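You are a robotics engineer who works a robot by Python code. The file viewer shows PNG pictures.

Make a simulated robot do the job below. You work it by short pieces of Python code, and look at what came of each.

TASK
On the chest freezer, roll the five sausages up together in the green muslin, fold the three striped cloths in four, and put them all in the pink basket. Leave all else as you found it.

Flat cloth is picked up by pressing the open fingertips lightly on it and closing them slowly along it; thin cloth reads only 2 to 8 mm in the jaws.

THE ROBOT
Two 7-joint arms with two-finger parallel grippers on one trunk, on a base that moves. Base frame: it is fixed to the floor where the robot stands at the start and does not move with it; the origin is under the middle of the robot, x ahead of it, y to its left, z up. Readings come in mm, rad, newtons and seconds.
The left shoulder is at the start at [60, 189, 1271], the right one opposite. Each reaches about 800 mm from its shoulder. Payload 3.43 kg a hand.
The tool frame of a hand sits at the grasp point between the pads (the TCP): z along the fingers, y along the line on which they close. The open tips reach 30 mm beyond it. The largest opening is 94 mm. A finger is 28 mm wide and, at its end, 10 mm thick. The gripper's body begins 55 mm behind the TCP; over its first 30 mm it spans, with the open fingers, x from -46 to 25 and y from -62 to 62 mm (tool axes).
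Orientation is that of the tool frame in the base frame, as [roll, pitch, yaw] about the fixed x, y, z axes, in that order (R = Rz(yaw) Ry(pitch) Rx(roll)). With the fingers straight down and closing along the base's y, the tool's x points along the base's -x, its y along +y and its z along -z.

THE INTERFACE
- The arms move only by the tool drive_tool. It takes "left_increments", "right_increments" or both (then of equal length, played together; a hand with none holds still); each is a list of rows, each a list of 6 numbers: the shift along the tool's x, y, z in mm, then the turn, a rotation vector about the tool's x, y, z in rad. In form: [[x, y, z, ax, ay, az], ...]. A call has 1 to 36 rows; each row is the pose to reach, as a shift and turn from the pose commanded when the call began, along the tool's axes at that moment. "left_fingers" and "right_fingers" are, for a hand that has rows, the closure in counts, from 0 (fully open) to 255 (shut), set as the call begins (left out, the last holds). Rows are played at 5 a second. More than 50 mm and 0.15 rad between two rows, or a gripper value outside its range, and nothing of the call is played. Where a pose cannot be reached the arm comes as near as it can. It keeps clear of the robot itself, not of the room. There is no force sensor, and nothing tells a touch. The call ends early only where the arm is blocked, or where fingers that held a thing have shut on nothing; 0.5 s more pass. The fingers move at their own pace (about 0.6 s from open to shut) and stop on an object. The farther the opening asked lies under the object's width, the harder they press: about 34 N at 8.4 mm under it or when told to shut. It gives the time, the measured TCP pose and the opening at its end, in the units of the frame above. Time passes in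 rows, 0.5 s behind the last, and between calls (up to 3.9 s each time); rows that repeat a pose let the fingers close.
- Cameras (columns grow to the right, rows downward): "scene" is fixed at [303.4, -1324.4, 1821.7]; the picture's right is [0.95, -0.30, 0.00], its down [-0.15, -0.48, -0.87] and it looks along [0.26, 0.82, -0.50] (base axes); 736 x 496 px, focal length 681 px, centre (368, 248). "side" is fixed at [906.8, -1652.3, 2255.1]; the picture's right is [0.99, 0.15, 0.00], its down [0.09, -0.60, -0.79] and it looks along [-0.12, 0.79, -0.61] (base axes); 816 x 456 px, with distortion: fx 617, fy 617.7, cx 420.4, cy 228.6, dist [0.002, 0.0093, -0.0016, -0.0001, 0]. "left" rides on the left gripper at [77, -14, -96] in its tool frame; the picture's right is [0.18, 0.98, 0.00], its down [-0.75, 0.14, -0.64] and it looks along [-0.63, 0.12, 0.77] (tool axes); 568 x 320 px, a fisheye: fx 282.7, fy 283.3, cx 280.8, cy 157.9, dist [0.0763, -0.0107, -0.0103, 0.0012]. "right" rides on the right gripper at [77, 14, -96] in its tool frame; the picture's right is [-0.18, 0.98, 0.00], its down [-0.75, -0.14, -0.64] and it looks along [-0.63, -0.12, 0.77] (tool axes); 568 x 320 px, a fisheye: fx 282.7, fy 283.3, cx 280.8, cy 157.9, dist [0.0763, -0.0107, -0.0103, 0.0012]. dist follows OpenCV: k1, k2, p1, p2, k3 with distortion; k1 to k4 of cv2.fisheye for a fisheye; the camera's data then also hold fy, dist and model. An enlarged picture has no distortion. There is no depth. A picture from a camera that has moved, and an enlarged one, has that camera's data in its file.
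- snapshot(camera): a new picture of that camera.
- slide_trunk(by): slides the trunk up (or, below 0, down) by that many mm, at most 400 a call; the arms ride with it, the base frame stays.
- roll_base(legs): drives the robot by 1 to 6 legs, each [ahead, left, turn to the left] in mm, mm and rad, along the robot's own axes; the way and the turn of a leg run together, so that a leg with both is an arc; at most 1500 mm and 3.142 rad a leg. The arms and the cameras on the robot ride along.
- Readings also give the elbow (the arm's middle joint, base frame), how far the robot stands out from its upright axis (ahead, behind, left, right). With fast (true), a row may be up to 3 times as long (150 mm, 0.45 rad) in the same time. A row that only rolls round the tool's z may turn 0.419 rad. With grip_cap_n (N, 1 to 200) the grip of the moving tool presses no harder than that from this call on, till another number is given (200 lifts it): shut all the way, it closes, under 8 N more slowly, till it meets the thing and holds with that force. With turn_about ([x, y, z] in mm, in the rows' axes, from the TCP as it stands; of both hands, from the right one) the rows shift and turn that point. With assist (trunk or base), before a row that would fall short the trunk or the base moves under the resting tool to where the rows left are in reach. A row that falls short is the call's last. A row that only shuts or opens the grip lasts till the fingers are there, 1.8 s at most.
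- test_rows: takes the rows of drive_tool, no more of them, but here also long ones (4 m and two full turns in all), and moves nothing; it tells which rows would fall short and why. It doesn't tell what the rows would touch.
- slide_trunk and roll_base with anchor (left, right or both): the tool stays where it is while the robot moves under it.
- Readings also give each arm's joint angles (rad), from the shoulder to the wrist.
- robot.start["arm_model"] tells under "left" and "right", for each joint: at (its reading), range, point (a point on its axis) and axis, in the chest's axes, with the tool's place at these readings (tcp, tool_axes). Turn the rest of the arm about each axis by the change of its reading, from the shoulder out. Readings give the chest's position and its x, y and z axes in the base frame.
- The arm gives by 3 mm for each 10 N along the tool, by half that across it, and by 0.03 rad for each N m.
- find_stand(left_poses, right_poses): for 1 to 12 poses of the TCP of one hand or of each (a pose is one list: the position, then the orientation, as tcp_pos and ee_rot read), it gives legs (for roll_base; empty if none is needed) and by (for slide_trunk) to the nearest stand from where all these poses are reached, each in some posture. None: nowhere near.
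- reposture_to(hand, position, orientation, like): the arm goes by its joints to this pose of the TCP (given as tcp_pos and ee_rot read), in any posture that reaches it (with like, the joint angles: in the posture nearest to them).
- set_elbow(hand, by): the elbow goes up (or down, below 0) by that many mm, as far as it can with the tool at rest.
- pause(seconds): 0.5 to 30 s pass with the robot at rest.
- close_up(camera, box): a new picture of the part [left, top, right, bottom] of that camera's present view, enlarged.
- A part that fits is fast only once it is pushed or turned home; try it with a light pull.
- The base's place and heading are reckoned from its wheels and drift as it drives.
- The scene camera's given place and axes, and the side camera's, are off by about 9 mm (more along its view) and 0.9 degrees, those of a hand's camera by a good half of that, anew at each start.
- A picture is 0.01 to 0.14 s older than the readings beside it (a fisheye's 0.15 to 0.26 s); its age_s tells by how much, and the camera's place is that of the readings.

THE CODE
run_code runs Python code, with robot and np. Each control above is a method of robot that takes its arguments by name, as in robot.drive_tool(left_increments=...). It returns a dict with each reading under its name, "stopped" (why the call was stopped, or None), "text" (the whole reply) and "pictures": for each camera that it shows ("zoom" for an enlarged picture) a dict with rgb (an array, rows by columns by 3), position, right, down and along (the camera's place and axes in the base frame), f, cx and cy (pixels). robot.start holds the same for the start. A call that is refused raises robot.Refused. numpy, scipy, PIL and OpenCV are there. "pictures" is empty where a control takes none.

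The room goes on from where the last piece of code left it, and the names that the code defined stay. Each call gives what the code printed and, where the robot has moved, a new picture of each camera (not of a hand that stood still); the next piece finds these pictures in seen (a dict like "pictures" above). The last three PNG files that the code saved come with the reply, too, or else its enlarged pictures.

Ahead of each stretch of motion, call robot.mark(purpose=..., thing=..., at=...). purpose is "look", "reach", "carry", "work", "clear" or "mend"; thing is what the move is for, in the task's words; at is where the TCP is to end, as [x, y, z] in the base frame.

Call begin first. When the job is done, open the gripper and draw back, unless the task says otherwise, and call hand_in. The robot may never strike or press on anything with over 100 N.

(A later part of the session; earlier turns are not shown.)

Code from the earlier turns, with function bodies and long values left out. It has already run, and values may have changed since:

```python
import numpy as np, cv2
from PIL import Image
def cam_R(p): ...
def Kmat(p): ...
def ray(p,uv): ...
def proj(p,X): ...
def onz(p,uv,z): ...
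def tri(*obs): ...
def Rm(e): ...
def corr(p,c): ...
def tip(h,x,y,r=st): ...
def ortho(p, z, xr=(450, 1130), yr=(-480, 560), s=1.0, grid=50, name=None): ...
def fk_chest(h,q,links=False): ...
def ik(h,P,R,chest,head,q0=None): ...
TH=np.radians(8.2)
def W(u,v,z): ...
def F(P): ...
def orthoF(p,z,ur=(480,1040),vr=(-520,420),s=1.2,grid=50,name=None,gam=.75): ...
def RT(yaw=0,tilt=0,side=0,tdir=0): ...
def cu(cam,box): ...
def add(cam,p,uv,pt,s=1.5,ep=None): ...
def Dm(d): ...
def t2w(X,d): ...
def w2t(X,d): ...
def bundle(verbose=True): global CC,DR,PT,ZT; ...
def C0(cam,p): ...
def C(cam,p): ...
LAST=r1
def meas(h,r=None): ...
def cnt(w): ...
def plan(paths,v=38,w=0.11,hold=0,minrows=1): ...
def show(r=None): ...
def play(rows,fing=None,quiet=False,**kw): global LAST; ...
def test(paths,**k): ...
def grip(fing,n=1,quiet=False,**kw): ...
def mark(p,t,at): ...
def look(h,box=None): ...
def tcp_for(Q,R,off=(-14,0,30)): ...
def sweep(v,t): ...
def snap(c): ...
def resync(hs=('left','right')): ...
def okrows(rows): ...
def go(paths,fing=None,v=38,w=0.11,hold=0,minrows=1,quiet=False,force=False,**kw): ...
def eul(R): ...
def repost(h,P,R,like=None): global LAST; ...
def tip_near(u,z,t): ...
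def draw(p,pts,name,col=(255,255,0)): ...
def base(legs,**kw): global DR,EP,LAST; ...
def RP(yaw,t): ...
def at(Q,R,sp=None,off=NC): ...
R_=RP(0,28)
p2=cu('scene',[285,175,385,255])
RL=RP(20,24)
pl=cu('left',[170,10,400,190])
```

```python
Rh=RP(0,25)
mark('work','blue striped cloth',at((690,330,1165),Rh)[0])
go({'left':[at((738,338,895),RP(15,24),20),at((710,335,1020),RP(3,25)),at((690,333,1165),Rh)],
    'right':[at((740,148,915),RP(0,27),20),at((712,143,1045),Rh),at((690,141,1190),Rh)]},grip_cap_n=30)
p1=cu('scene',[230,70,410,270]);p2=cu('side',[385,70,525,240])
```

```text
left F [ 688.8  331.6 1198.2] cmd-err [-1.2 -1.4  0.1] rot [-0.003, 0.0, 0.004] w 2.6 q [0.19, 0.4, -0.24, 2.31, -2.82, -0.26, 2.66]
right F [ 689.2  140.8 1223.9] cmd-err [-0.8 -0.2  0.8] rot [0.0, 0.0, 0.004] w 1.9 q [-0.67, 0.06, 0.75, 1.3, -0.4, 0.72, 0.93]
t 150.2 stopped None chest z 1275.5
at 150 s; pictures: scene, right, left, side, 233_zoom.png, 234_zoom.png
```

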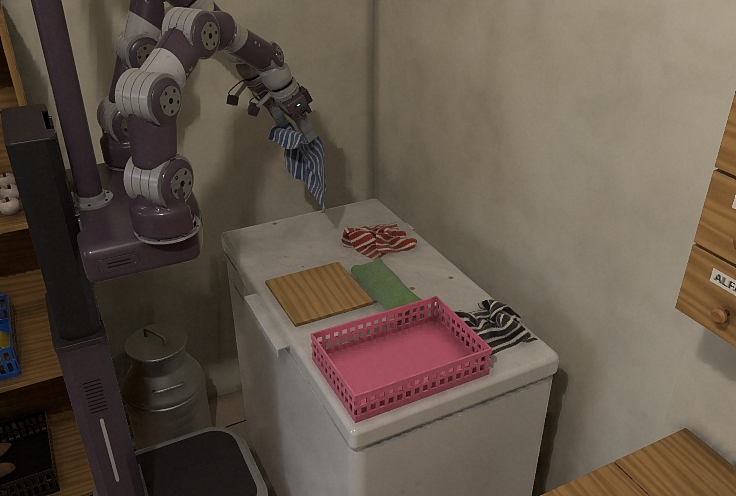

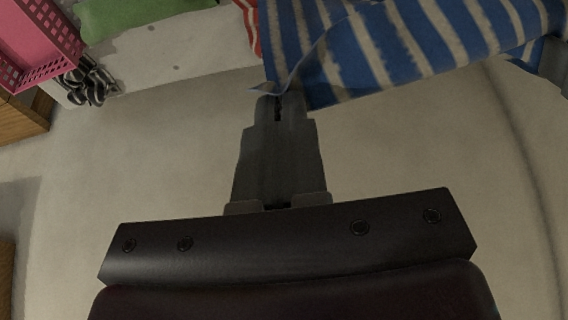

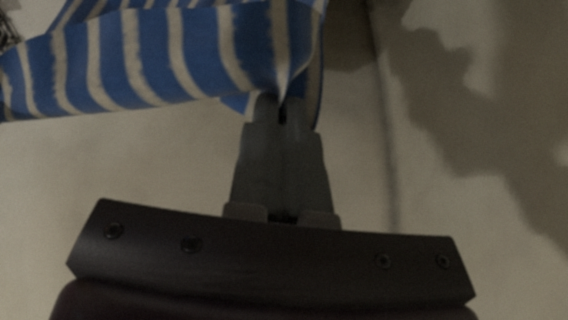

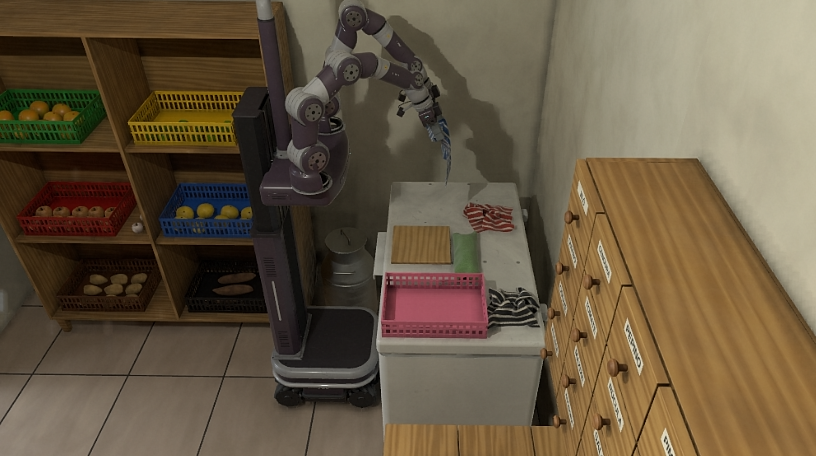

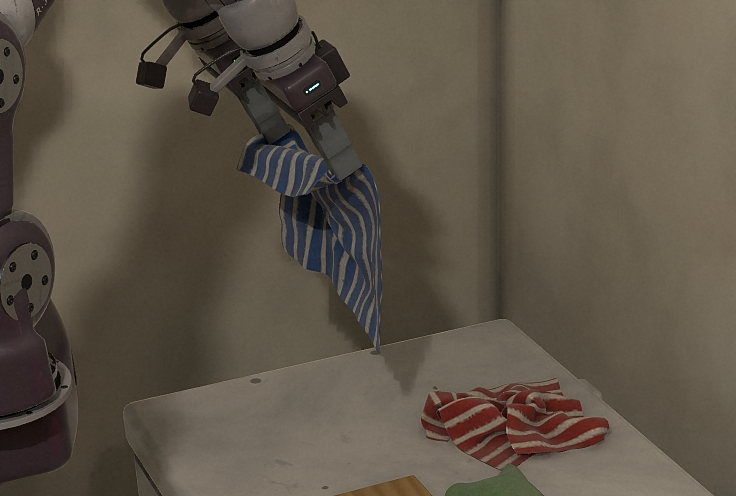

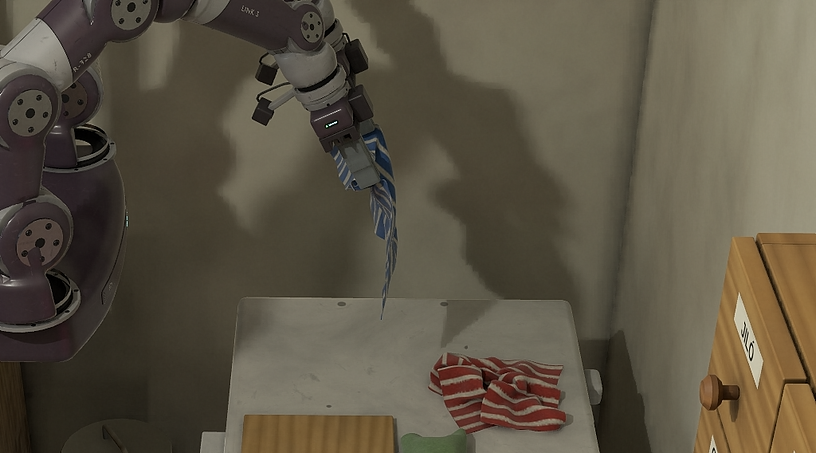

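```python
def br(p,name,g=.55):
    Image.fromarray(np.clip((p['rgb']/255.)**g*280,0,255).astype(np.uint8)).save(name)
a=C('scene',cu('scene',[255,110,345,215]));b=C('side',cu('side',[415,105,475,190]))
br(a,'o1.png');br(b,'o2.png')
print(F(tri((C('scene',p1),(378,353)),(C('side',p2),(382,320)))[0]))
```

```text
[722.5 127.3 988.3]
at 152 s; pictures: o1.png, o2.png
```

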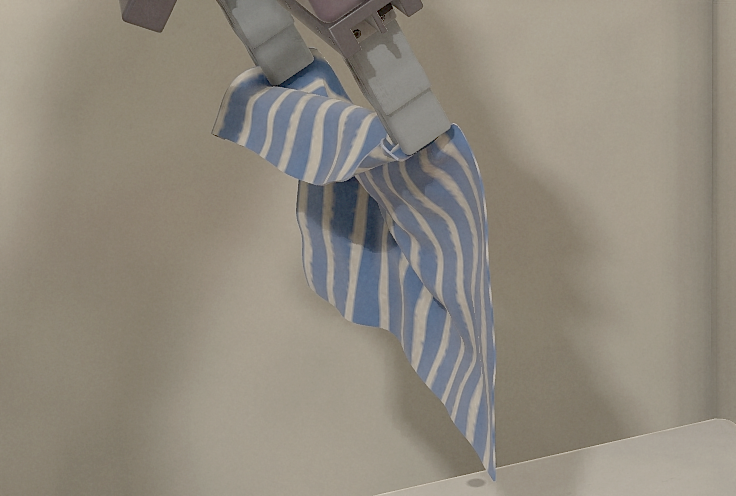

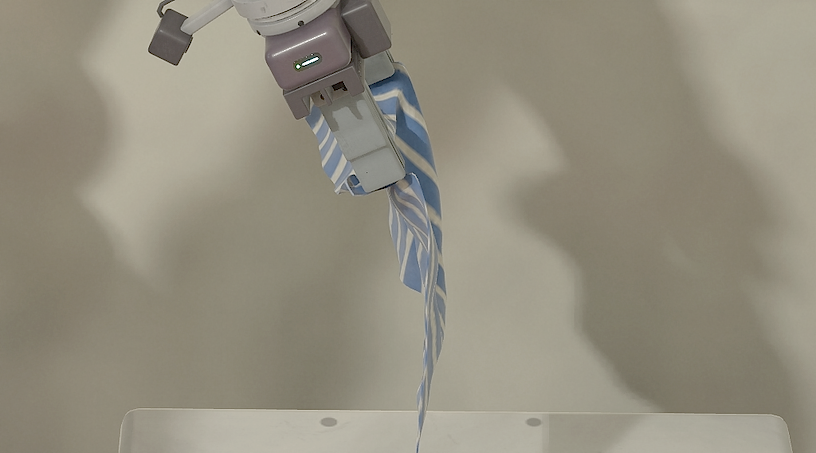

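```python
print(F(tri((a,(310,287)),(b,(404,283)))[0]),tri((a,(310,287)),(b,(404,283)))[1])
print('top-left corner',F(tri((a,(212,133)),(C('left',seen['left']),(325,0)))[0]))
def two(pts,dz=-24,vl=333,vr=141,du=0):
    return {'left':[at((u+du,vl,z+dz),RP(0,t),sp) for u,z,t,sp in pts],'right':[at((u,vr,z),RP(0,t),sp) for u,z,t,sp in pts]}
pts=[(590,1110,20,38),(552,1062,15,25),(566,1040,15,14),(610,995,20,22),(665,948,25,22)]
t=test(two(pts))
```

```text
[ 717.1  353.5 1004.9] [15.5, 15.5]
top-left corner [ 652.1  342.7 1133.7]
15 rows: every row is in reach
at 152 s; pictures: scene, side
```

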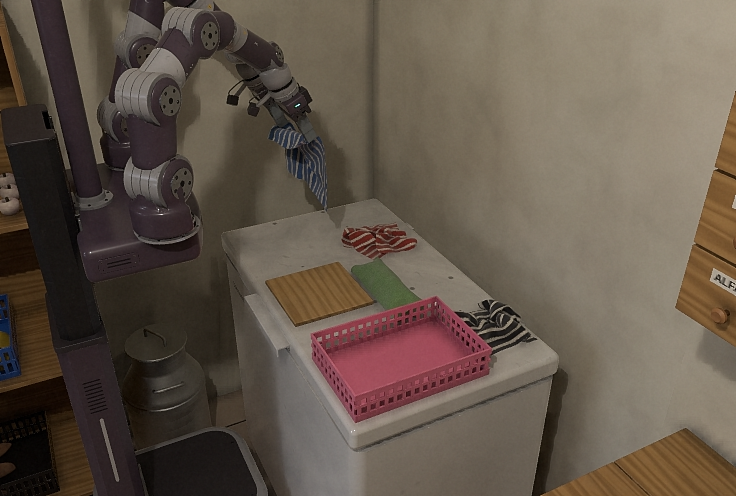

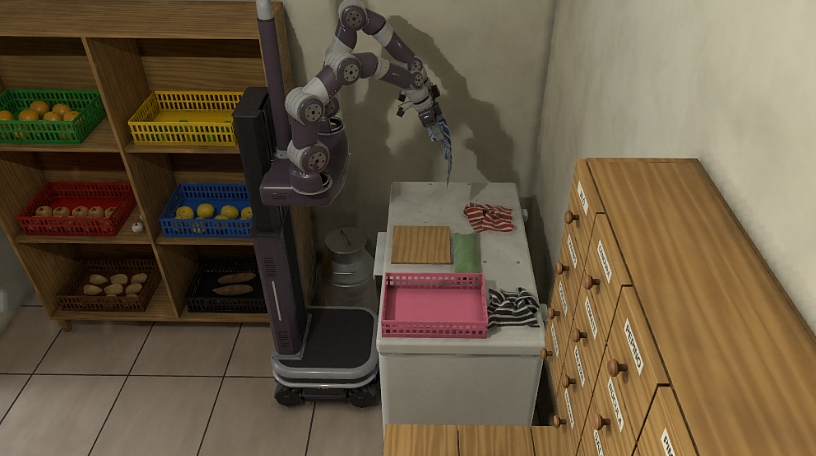

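```python
pts=[(610,1130,20,26),(556,1085,15,18),(560,1062,15,10),(590,1030,17,16),(640,988,22,18),(690,952,25,18)]
pa=two(pts,dz=-30,vl=335,vr=141)
mark('work','blue striped cloth',pa['left'][-1][0])
go(pa)
a=C('scene',cu('scene',[240,160,380,280]));b=C('side',cu('side',[385,140,485,235]))
br(a,'o1.png');br(b,'o2.png')
```

```text
left F [689.3 334.2 955. ] cmd-err [-0.7 -0.8 -0.1] rot [-0.001, 0.002, 0.001] w 2.6 q [0.2, 0.15, 1.58, 0.98, -1.58, -0.08, 1.4]
right F [688.9 140.8 985.4] cmd-err [-1.1 -0.2  0.3] rot [-0.001, 0.001, -0.002] w 1.9 q [-0.67, 0.42, 1.19, 0.95, -0.88, 0.35, 1.48]
t 156.2 stopped None chest z 1275.5
at 156 s; pictures: scene, right, left, side, o1.png, o2.png
```

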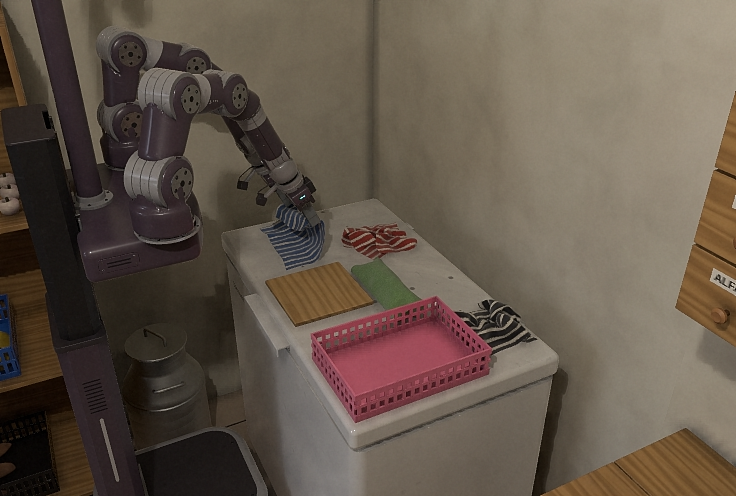

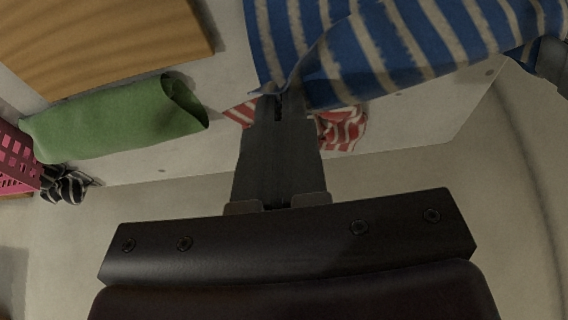

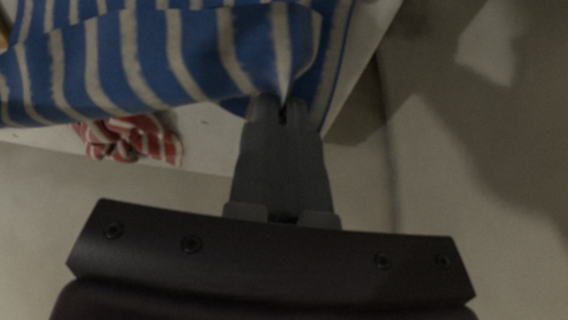

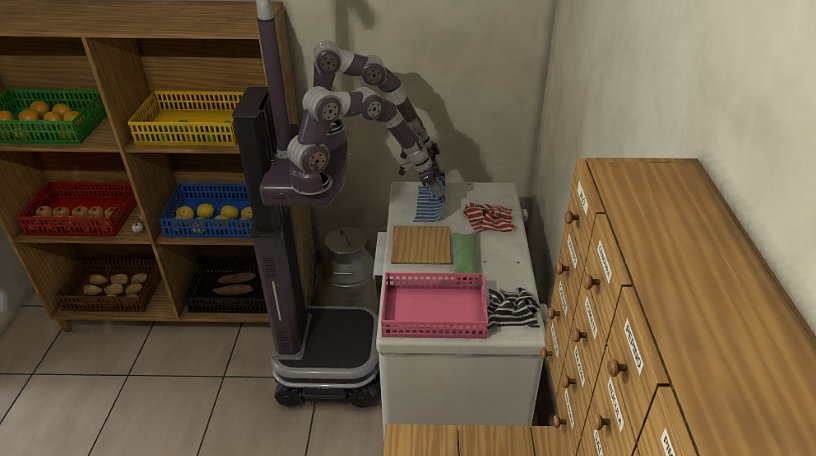

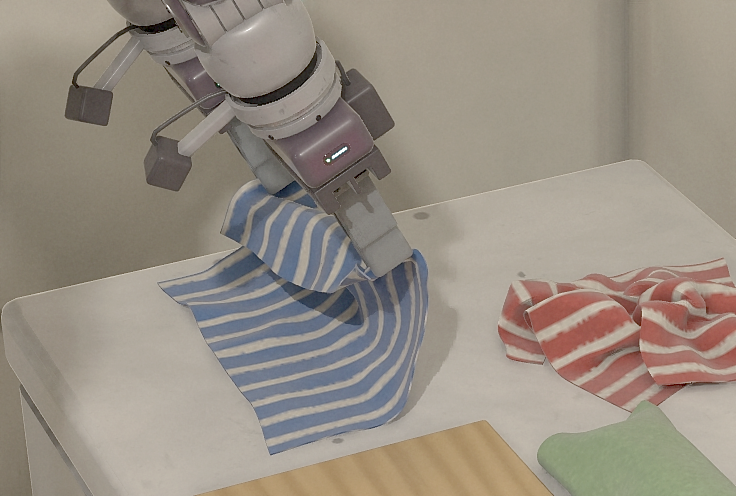

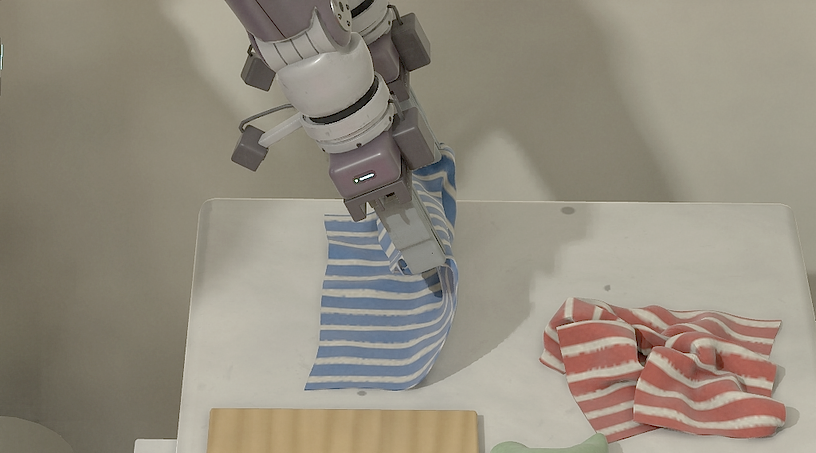

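```python
def pz(p,uv,z=849): return F(onz(p,uv,z))
print('BR',pz(a,(270,455)),pz(b,(305,390)),'BL',pz(a,(158,284)),pz(b,(325,214)))
print('TL',F(tri((a,(221,232)),(C('left',seen['left']),(322,12)))[0]))
orthoF(a,849,ur=(540,780),vr=(60,420),s=2.5,grid=20,name='o1.png',gam=.6);
```

```text
BR [603.2 117.2 849. ] [605.2 117.4 849. ] BL [613.8 366.8 849. ] [616.4 370.3 849. ]
TL [657.6 345.5 891.4]
at 156 s; pictures: o1.png
```

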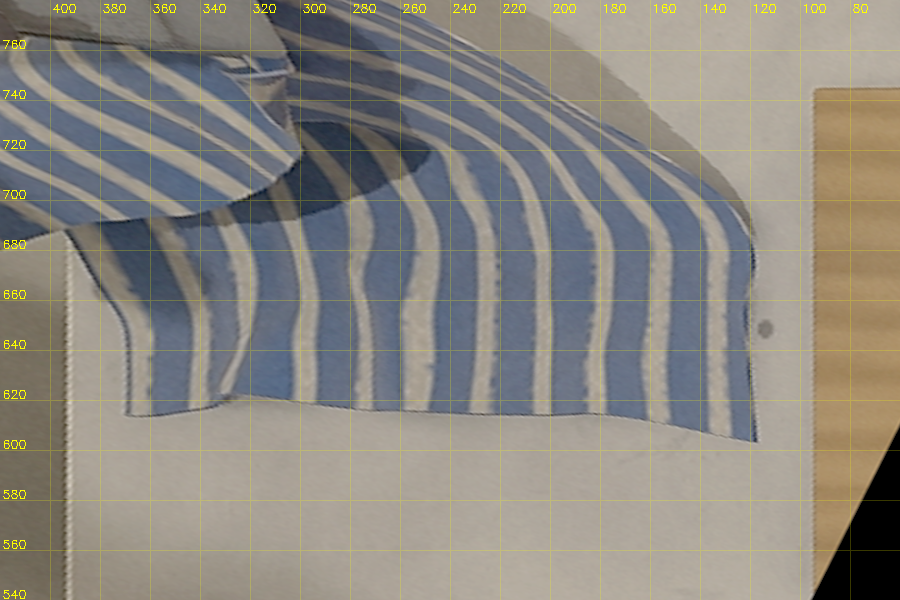

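```python
pa={'right':[at((655,144,925),RP(0,20),18),at((620,146,888),RP(0,12),15),at((622,146,852),RP(0,10),10)],
    'left':[at((672,335,912),RP(0,20),18),at((648,336,886),RP(0,12),15),at((654,336,852),RP(0,10),10)]}
mark('work','blue striped cloth',pa['left'][-1][0])
go(pa)
a=C('scene',cu('scene',[240,180,360,280]));b=C('side',cu('side',[385,160,475,235]))
br(a,'o1.png');br(b,'o2.png')
```

```text
left F [662.2 335.5 884.4] cmd-err [-0.4 -0.5  0.4] rot [0.001, -0.003, 0.002] w 2.6 q [0.19, 0.72, 0.94, 1.31, -1.63, -0.03, 1.45]
right F [629.3 145.5 885.5] cmd-err [-1.3 -0.5  1.5] rot [0.004, -0.003, -0.001] w 1.9 q [-0.69, 0.8, 0.93, 1.05, -0.47, 0.25, 1.14]
t 159.4 stopped None chest z 1275.5
at 159 s; pictures: scene, right, left, side, o1.png, o2.png
```

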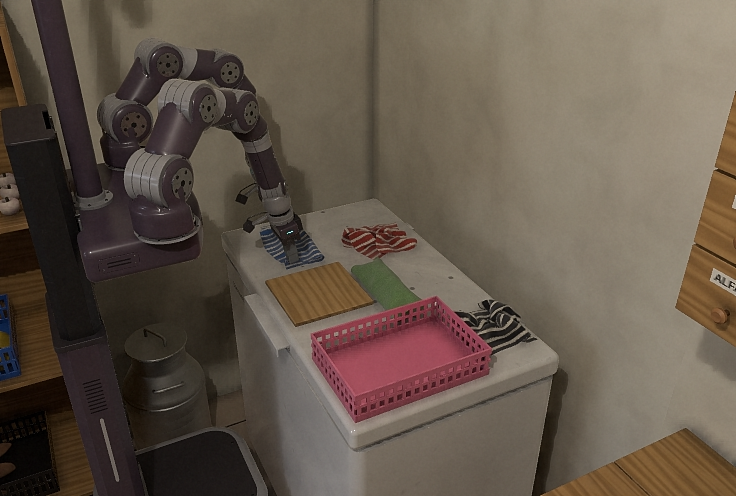

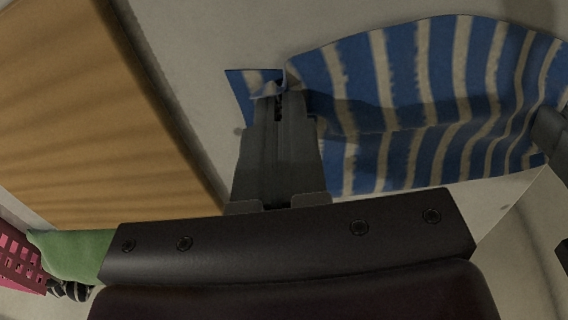

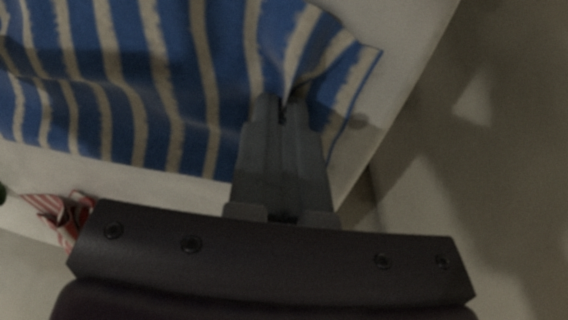

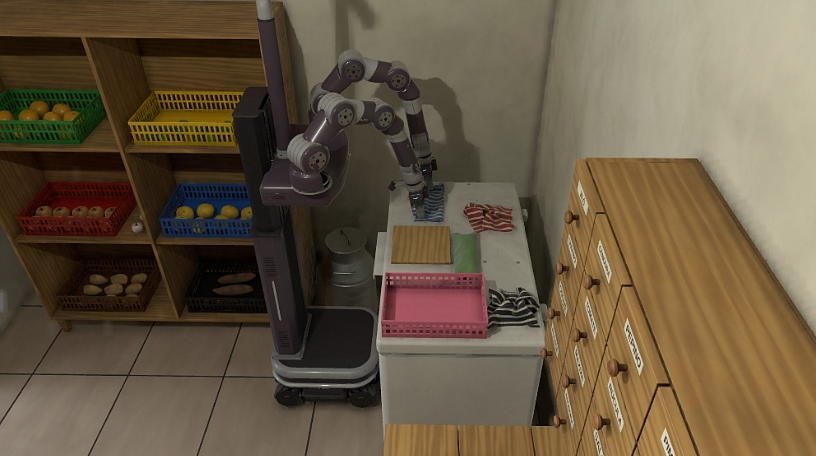

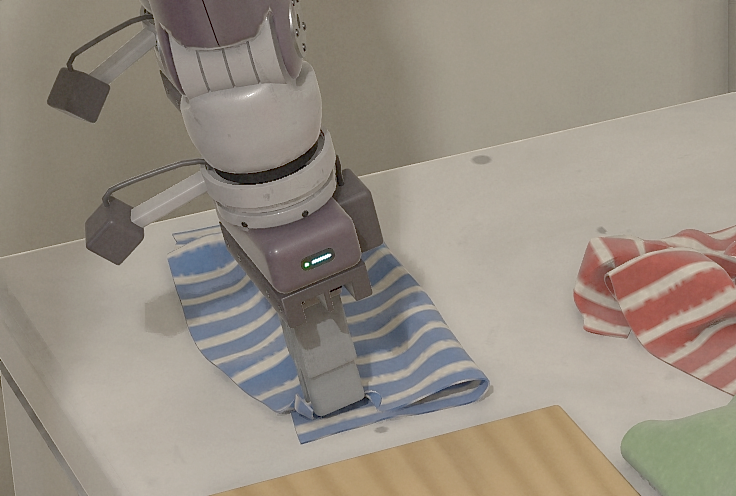

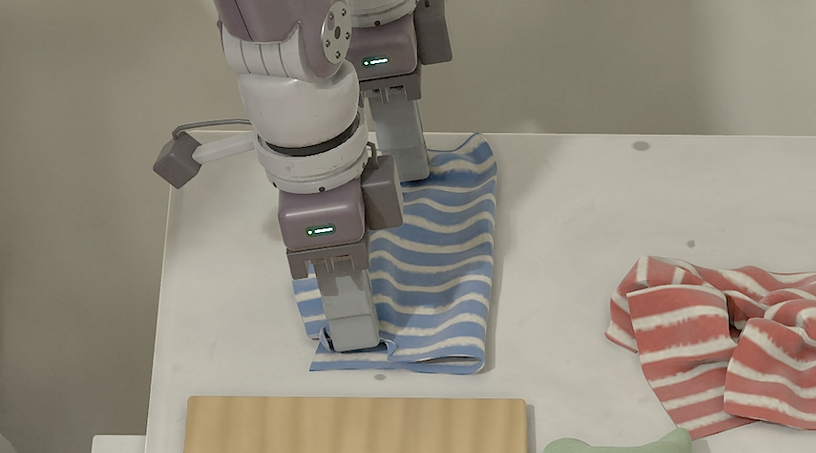

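```python
mark('clear','blue striped cloth',(640,340,960))
go({'right':[at((626,138,853),RP(0,10),4)],'left':[at((659,344,853),RP(0,10),4)]},fing={'left':30,'right':30},hold=1,quiet=True)
go({'right':[at((622,135,885),RP(0,10),15),((615,100,975),RP(15,8))],'left':[at((655,346,885),RP(0,10),15),((625,345,990),RP(0,8))]})
a=C('scene',cu('scene',[240,190,350,285]));b=C('side',cu('side',[390,170,470,235]))
br(a,'o1.png');br(b,'o2.png')
orthoF(a,851,ur=(560,760),vr=(80,400),s=3,grid=20,name='o3.png',gam=.6);
```

```text
left F [625.1 345.3 990. ] cmd-err [0.1 0.3 0. ] rot [-0.002, -0.003, 0.003] w 29.4 q [0.24, 0.57, 0.49, 1.94, -1.66, -0.03, 1.43]
right F [615.3 100.  975.7] cmd-err [ 0.3 -0.   0.7] rot [0.002, -0.005, -0.0] w 30.1 q [-0.59, 0.49, 0.81, 1.52, -0.25, 0.19, 0.57]
t 162.9 stopped None chest z 1275.5
at 163 s; pictures: scene, right, left, side, o1.png, o2.png, o3.png
```

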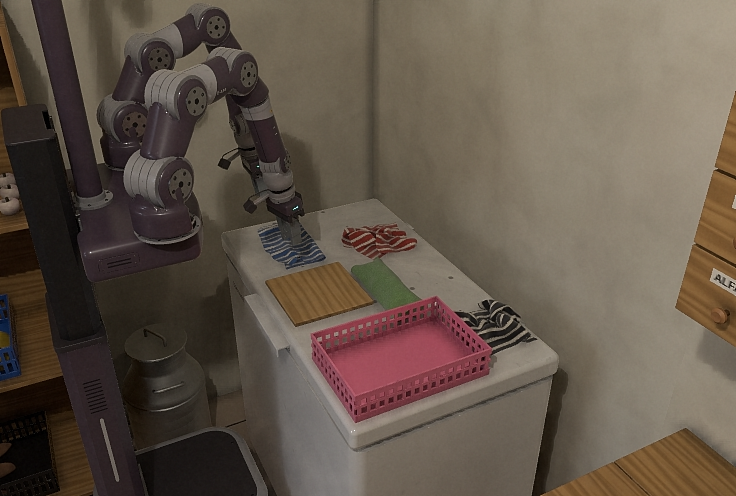

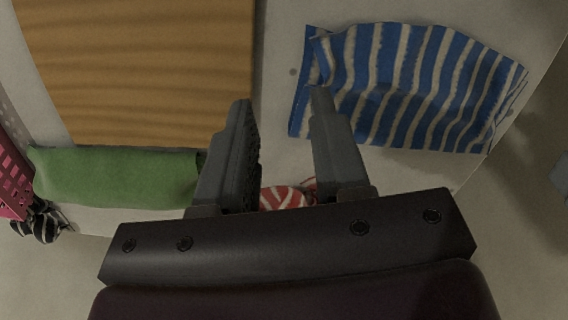

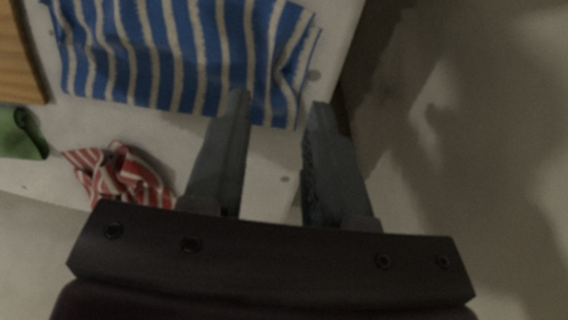

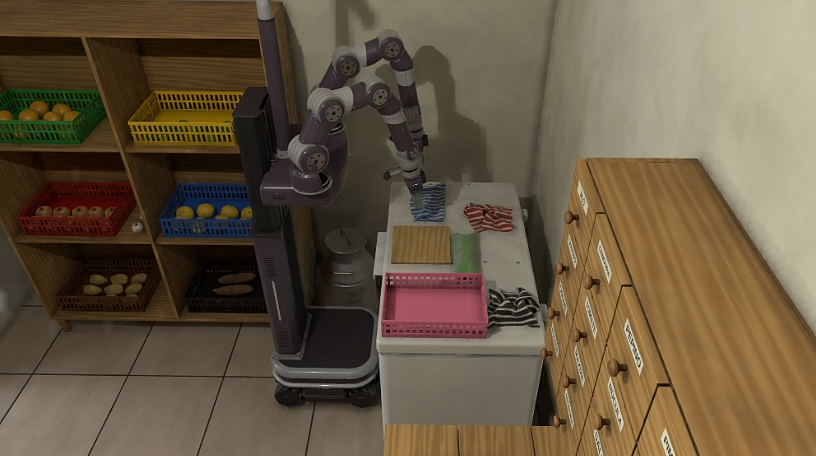

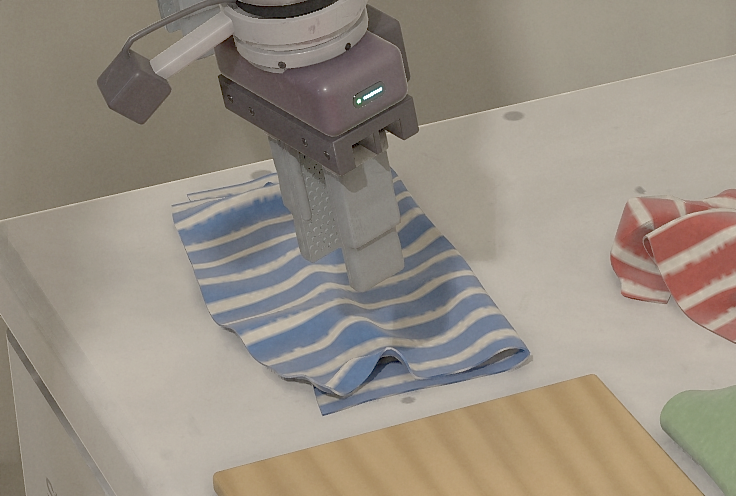

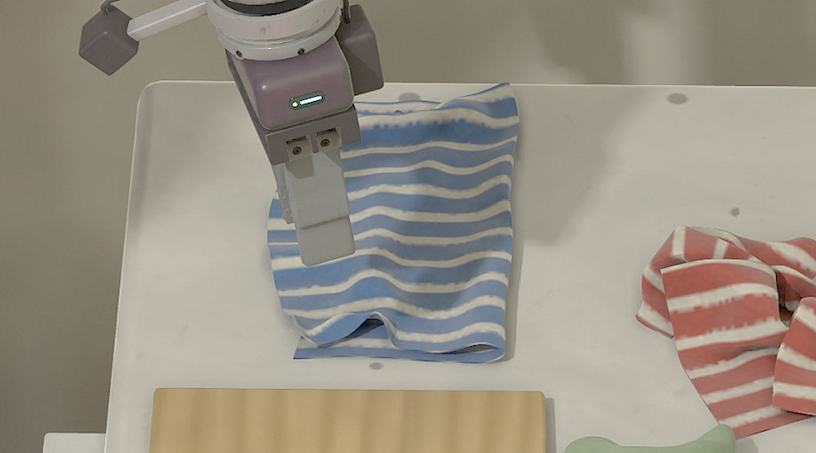

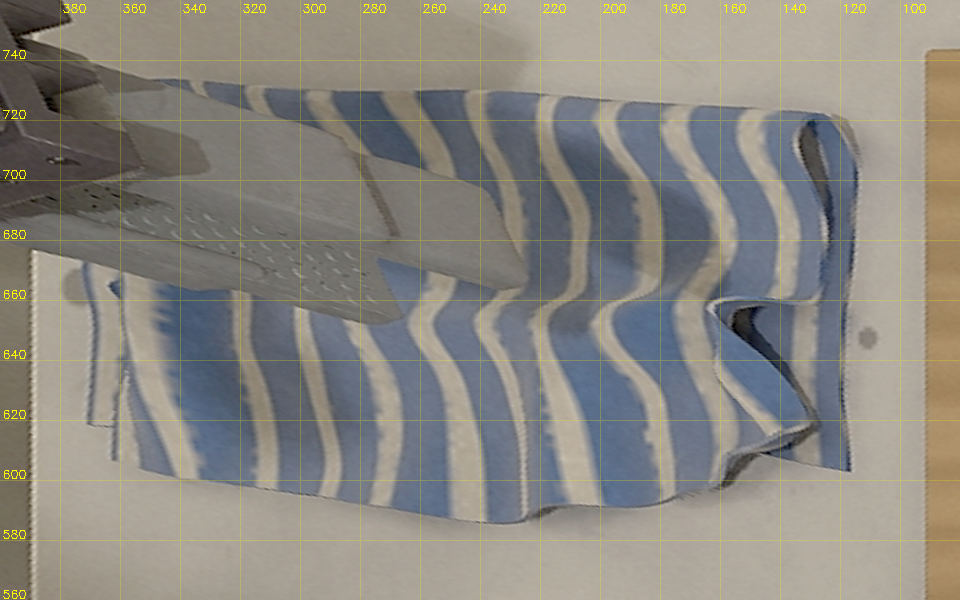

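```python
pl=cu('left',[200,0,360,140]);orthoF(C('left',pl),851,ur=(590,740),vr=(280,400),s=5,grid=10,name='o1.png',gam=.6)
R0=RT(0)
pa={'left':[((655,336,930),R0),((663,334,895),R0,16),((663,334,878.5),R0,6)],'right':[((600,-20,1010),RT(10,4)),((590,-170,1030),R0),((585,-230,1035),R0)]}
mark('reach','end of the blue striped cloth',(663,334,878.5))
go(pa,fing={'left':39})
pl=cu('left',[170,10,400,190]);br(pl,'o2.png')
```

```text
Traceback (most recent call last):
  File "code67", line 6, in <module>
    go(pa,fing={'left':39})
    ~~^^^^^^^^^^^^^^^^^^^^^
  File "code37", line 14, in go
    if not ok and not force: raise RuntimeError('not played: '+txt)
                             ^^^^^^^^^^^^^^^^^^^^^^^^^^^^^^^^^^^^^^
RuntimeError: not played: left hand would fall short: row 2, 3, 4, 5, 6, 7, 8, 9, 10, 11, 12 (row 2: the arm can't take that pose from this posture; short by 8.0 mm and 0.017 rad; another posture of the arm reaches the last pose; with assist the robot looks for a place from which the rows are in reach)
at 163 s; pictures: scene, side, o1.png
```

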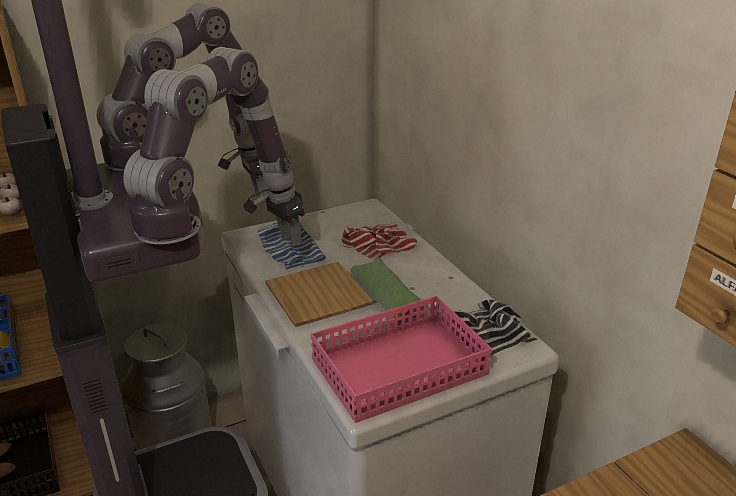

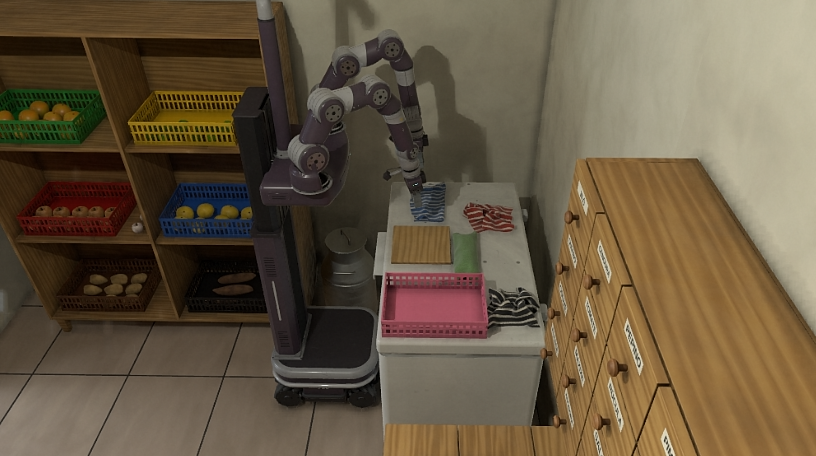

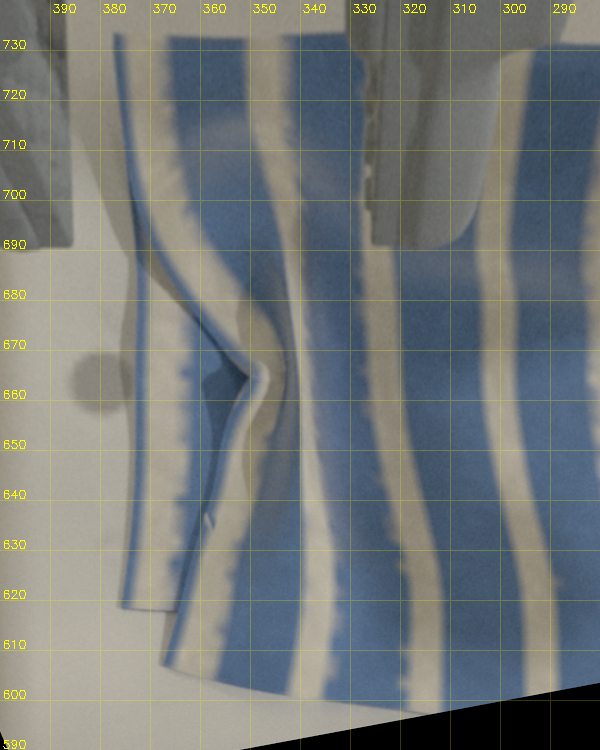

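```python
Rp=RT(0,1.7,tdir=-90)
def normal_q(h,P,R):
    q,e=ik(h,W(*P),R,np.array(LAST['chest position']),TH);assert e<2,e;return q
mark('reach','end of the blue striped cloth',(663,343,878))
repost('left',(655,343,950),Rp,normal_q('left',(655,343,950),Rp))
pa={'left':[((662,343,915),Rp),((664,343,893),Rp,16),((664,343,878),Rp,6)],'right':[((600,-20,1010),RT(10,4)),((590,-140,1025),R0),((585,-200,1030),R0)]}
go(pa,fing={'left':42})
pl=cu('left',[170,10,400,190]);br(pl,'o2.png')
```

```text
left F [655.5 342.9 950. ] cmd-err [ 0.5 -0.1  0. ] rot [-0.003, 0.002, -0.001] w 29.4 q [0.21, 1.03, -0.04, 1.96, 0.15, 0.2, -0.36]
right F [615.2 100.  975.5] cmd-err [ 0.2 -0.   0.5] rot [-0.0, -0.006, -0.001] w 30.1 q [-0.59, 0.49, 0.8, 1.52, -0.25, 0.2, 0.57]
t 165.2 stopped None chest z 1273.7
left F [664.1 342.2 879.3] cmd-err [ 0.1 -0.8  1.3] rot [-0.002, 0.003, -0.001] w 42.2 q [0.21, 1.23, -0.0, 1.78, 0.2, 0.15, -0.41]
right F [ 585.4 -199.9 1030.2] cmd-err [0.4 0.1 0.2] rot [-0.001, 0.003, 0.001] w 30.1 q [0.3, 0.29, 0.7, 1.85, 0.0, 0.3, -0.31]
t 168.5 stopped None chest z 1273.8
at 169 s; pictures: scene, right, left, side, o2.png
```

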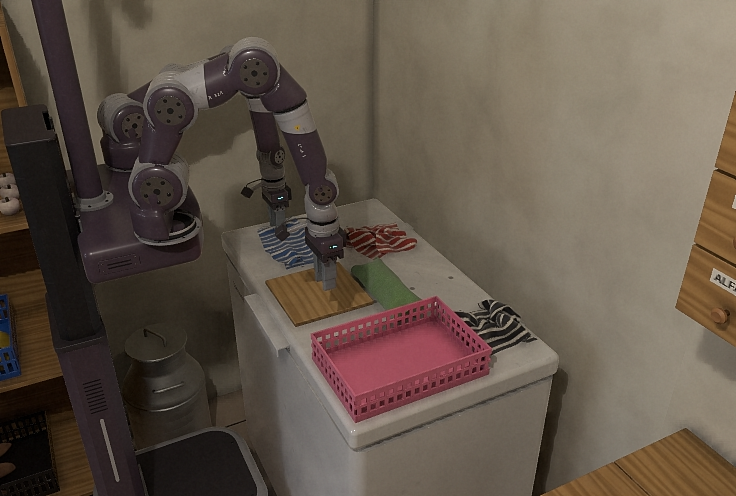

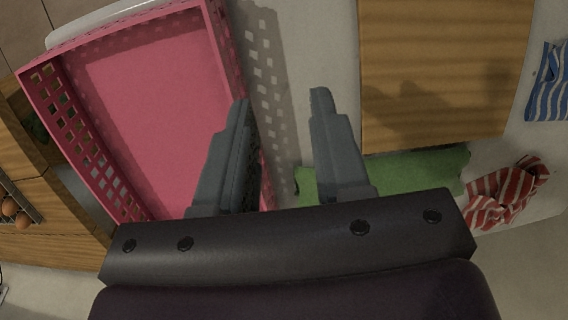

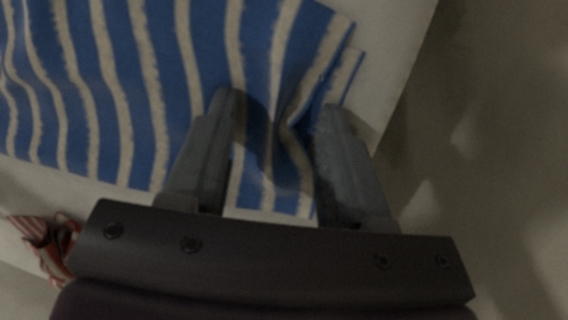

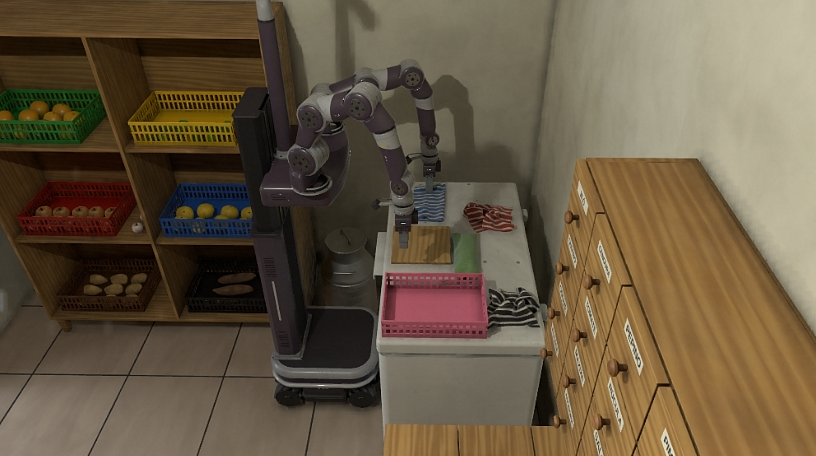

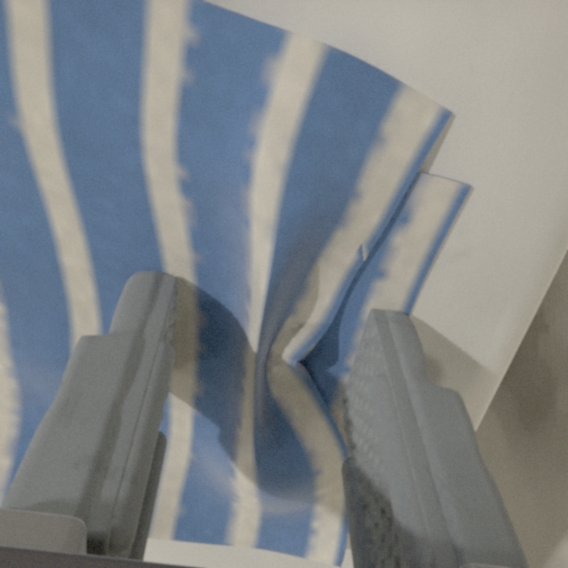

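```python
go({'left':[((664,343,876.3),Rp,5)]},quiet=True)
go({'left':[((664,343,876.3),Rp)]},fing={'left':0},grip_cap_n=14,hold=4)
pl=cu('left',[170,10,400,190]);br(pl,'o2.png')
```

```text
left F [664.3 342.2 878.9] cmd-err [ 0.3 -0.8  2.6] rot [0.003, 0.002, 0.001] w 3.5 q [0.2, 1.23, -0.01, 1.78, 0.19, 0.14, -0.39]
right F [ 584.8 -200.2 1029.8] cmd-err [-0.2 -0.2 -0.2] rot [-0.001, 0.002, 0.001] w 30.1 q [0.3, 0.29, 0.7, 1.85, 0.0, 0.3, -0.31]
t 172.5 stopped None chest z 1273.7
at 173 s; pictures: scene, left, side, o2.png
```

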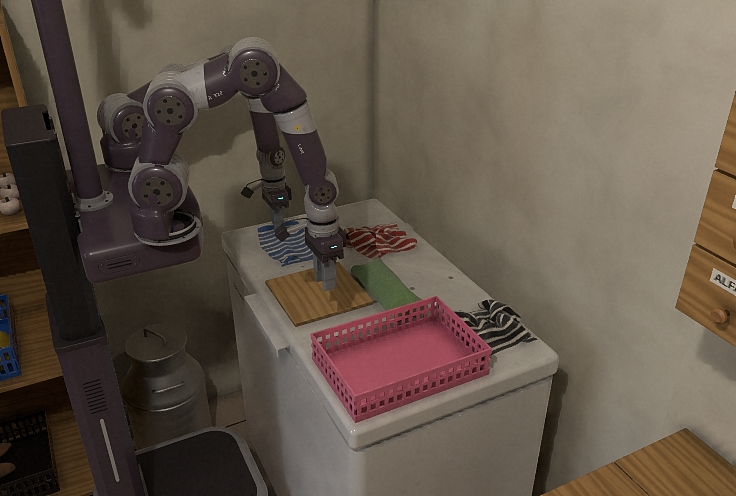

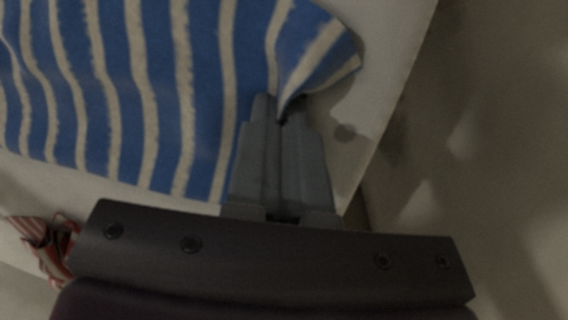

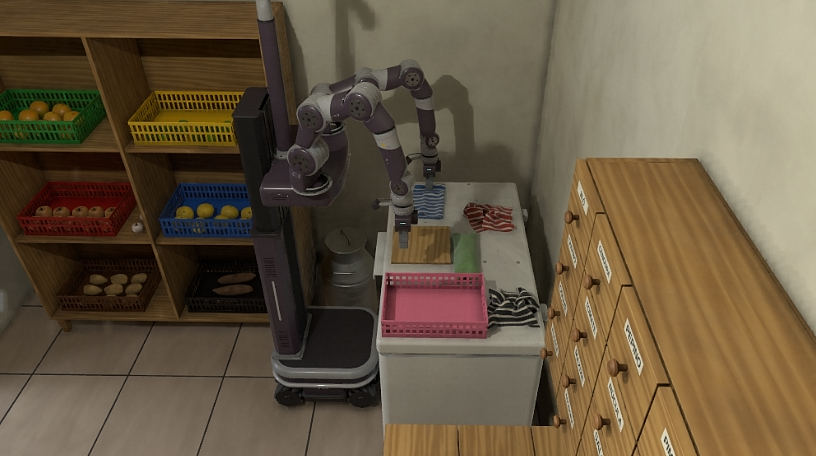

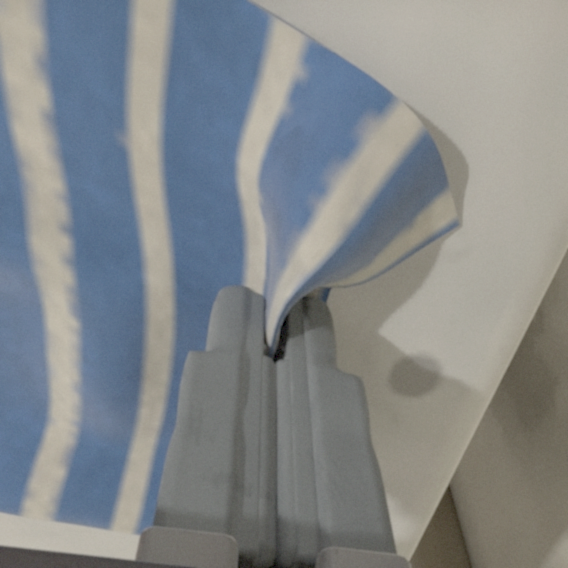

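```python
def RS(t): return RT(0,t,tdir=-90)
pa={'left':[((663,325,925),RS(3),22),((656,255,1020),RS(5),32),((645,160,1105),RS(6),32),((638,60,1118),RS(6),26),((636,15,1095),RS(6),16),((636,-45,1045),RS(8),18),((636,-112,982),RS(10),18)],
    'right':[((575,-250,1035),R0),((560,-330,1040),R0)]+[((560,-330,1040),R0)]*5}
mark('work','blue striped cloth',pa['left'][-1][0])
go(pa,grip_cap_n=25)
a=C('scene',cu('scene',[250,200,400,330]));b=C('side',cu('side',[380,190,480,275]))
br(a,'o1.png');br(b,'o2.png')
```

```text
left F [ 636.3 -111.9  983.1] cmd-err [0.3 0.1 1.1] rot [-0.0, -0.002, 0.0] w 3.5 q [-0.78, 1.16, -0.09, 1.44, 0.25, 0.52, 0.58]
right F [ 559.9 -330.8 1039.4] cmd-err [-0.1 -0.8 -0.6] rot [0.004, 0.0, 0.002] w 30.1 q [0.69, 0.37, 0.63, 1.73, 0.01, 0.42, -0.7]
t 179.2 stopped None chest z 1273.5
at 179 s; pictures: scene, right, left, side, o1.png, o2.png
```

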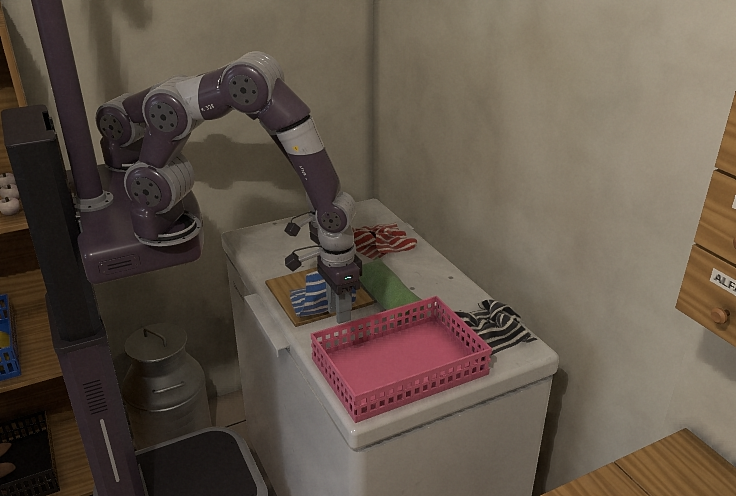

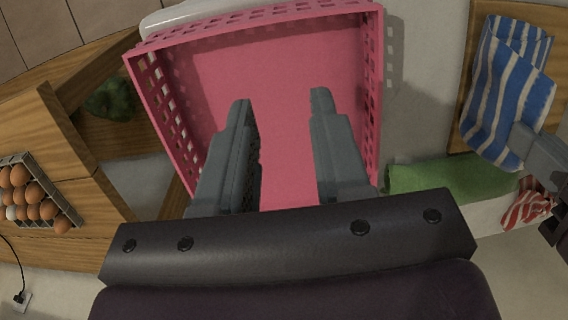

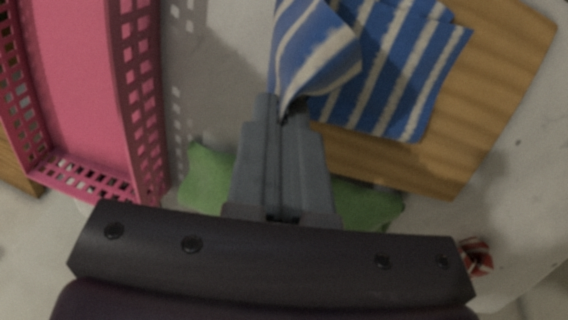

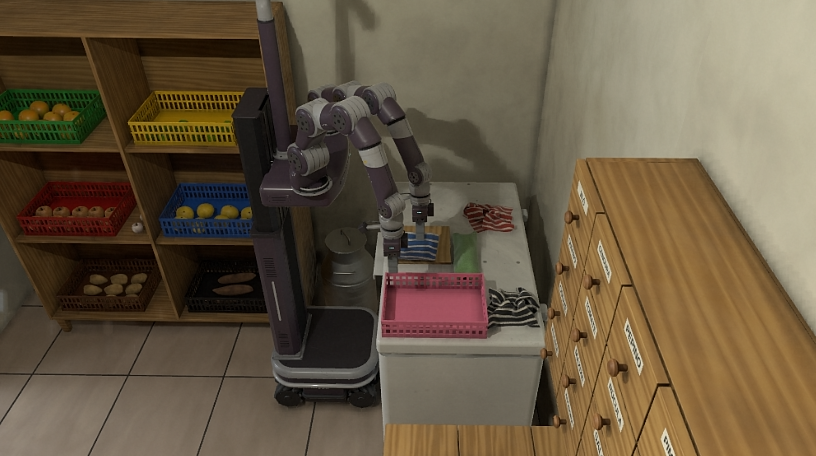

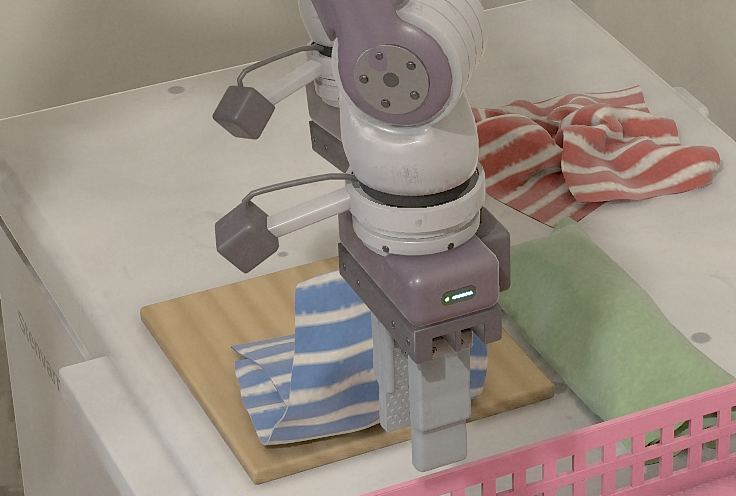

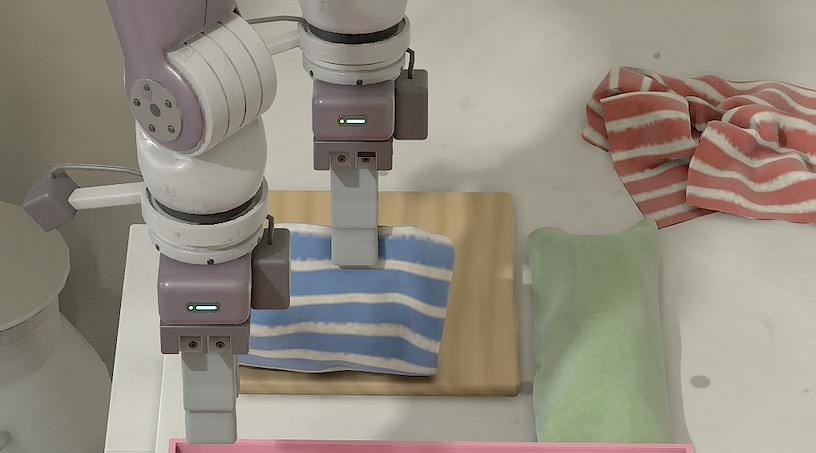

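```python
pl=C('left',cu('left',[300,0,560,170]));orthoF(pl,861,ur=(540,750),vr=(-140,90),s=4,grid=10,name='o1.png',gam=.6)
pr=C('right',cu('right',[440,0,568,190]));br(pr,'o2.png')
```

```text
at 179 s; pictures: o1.png, o2.png
```

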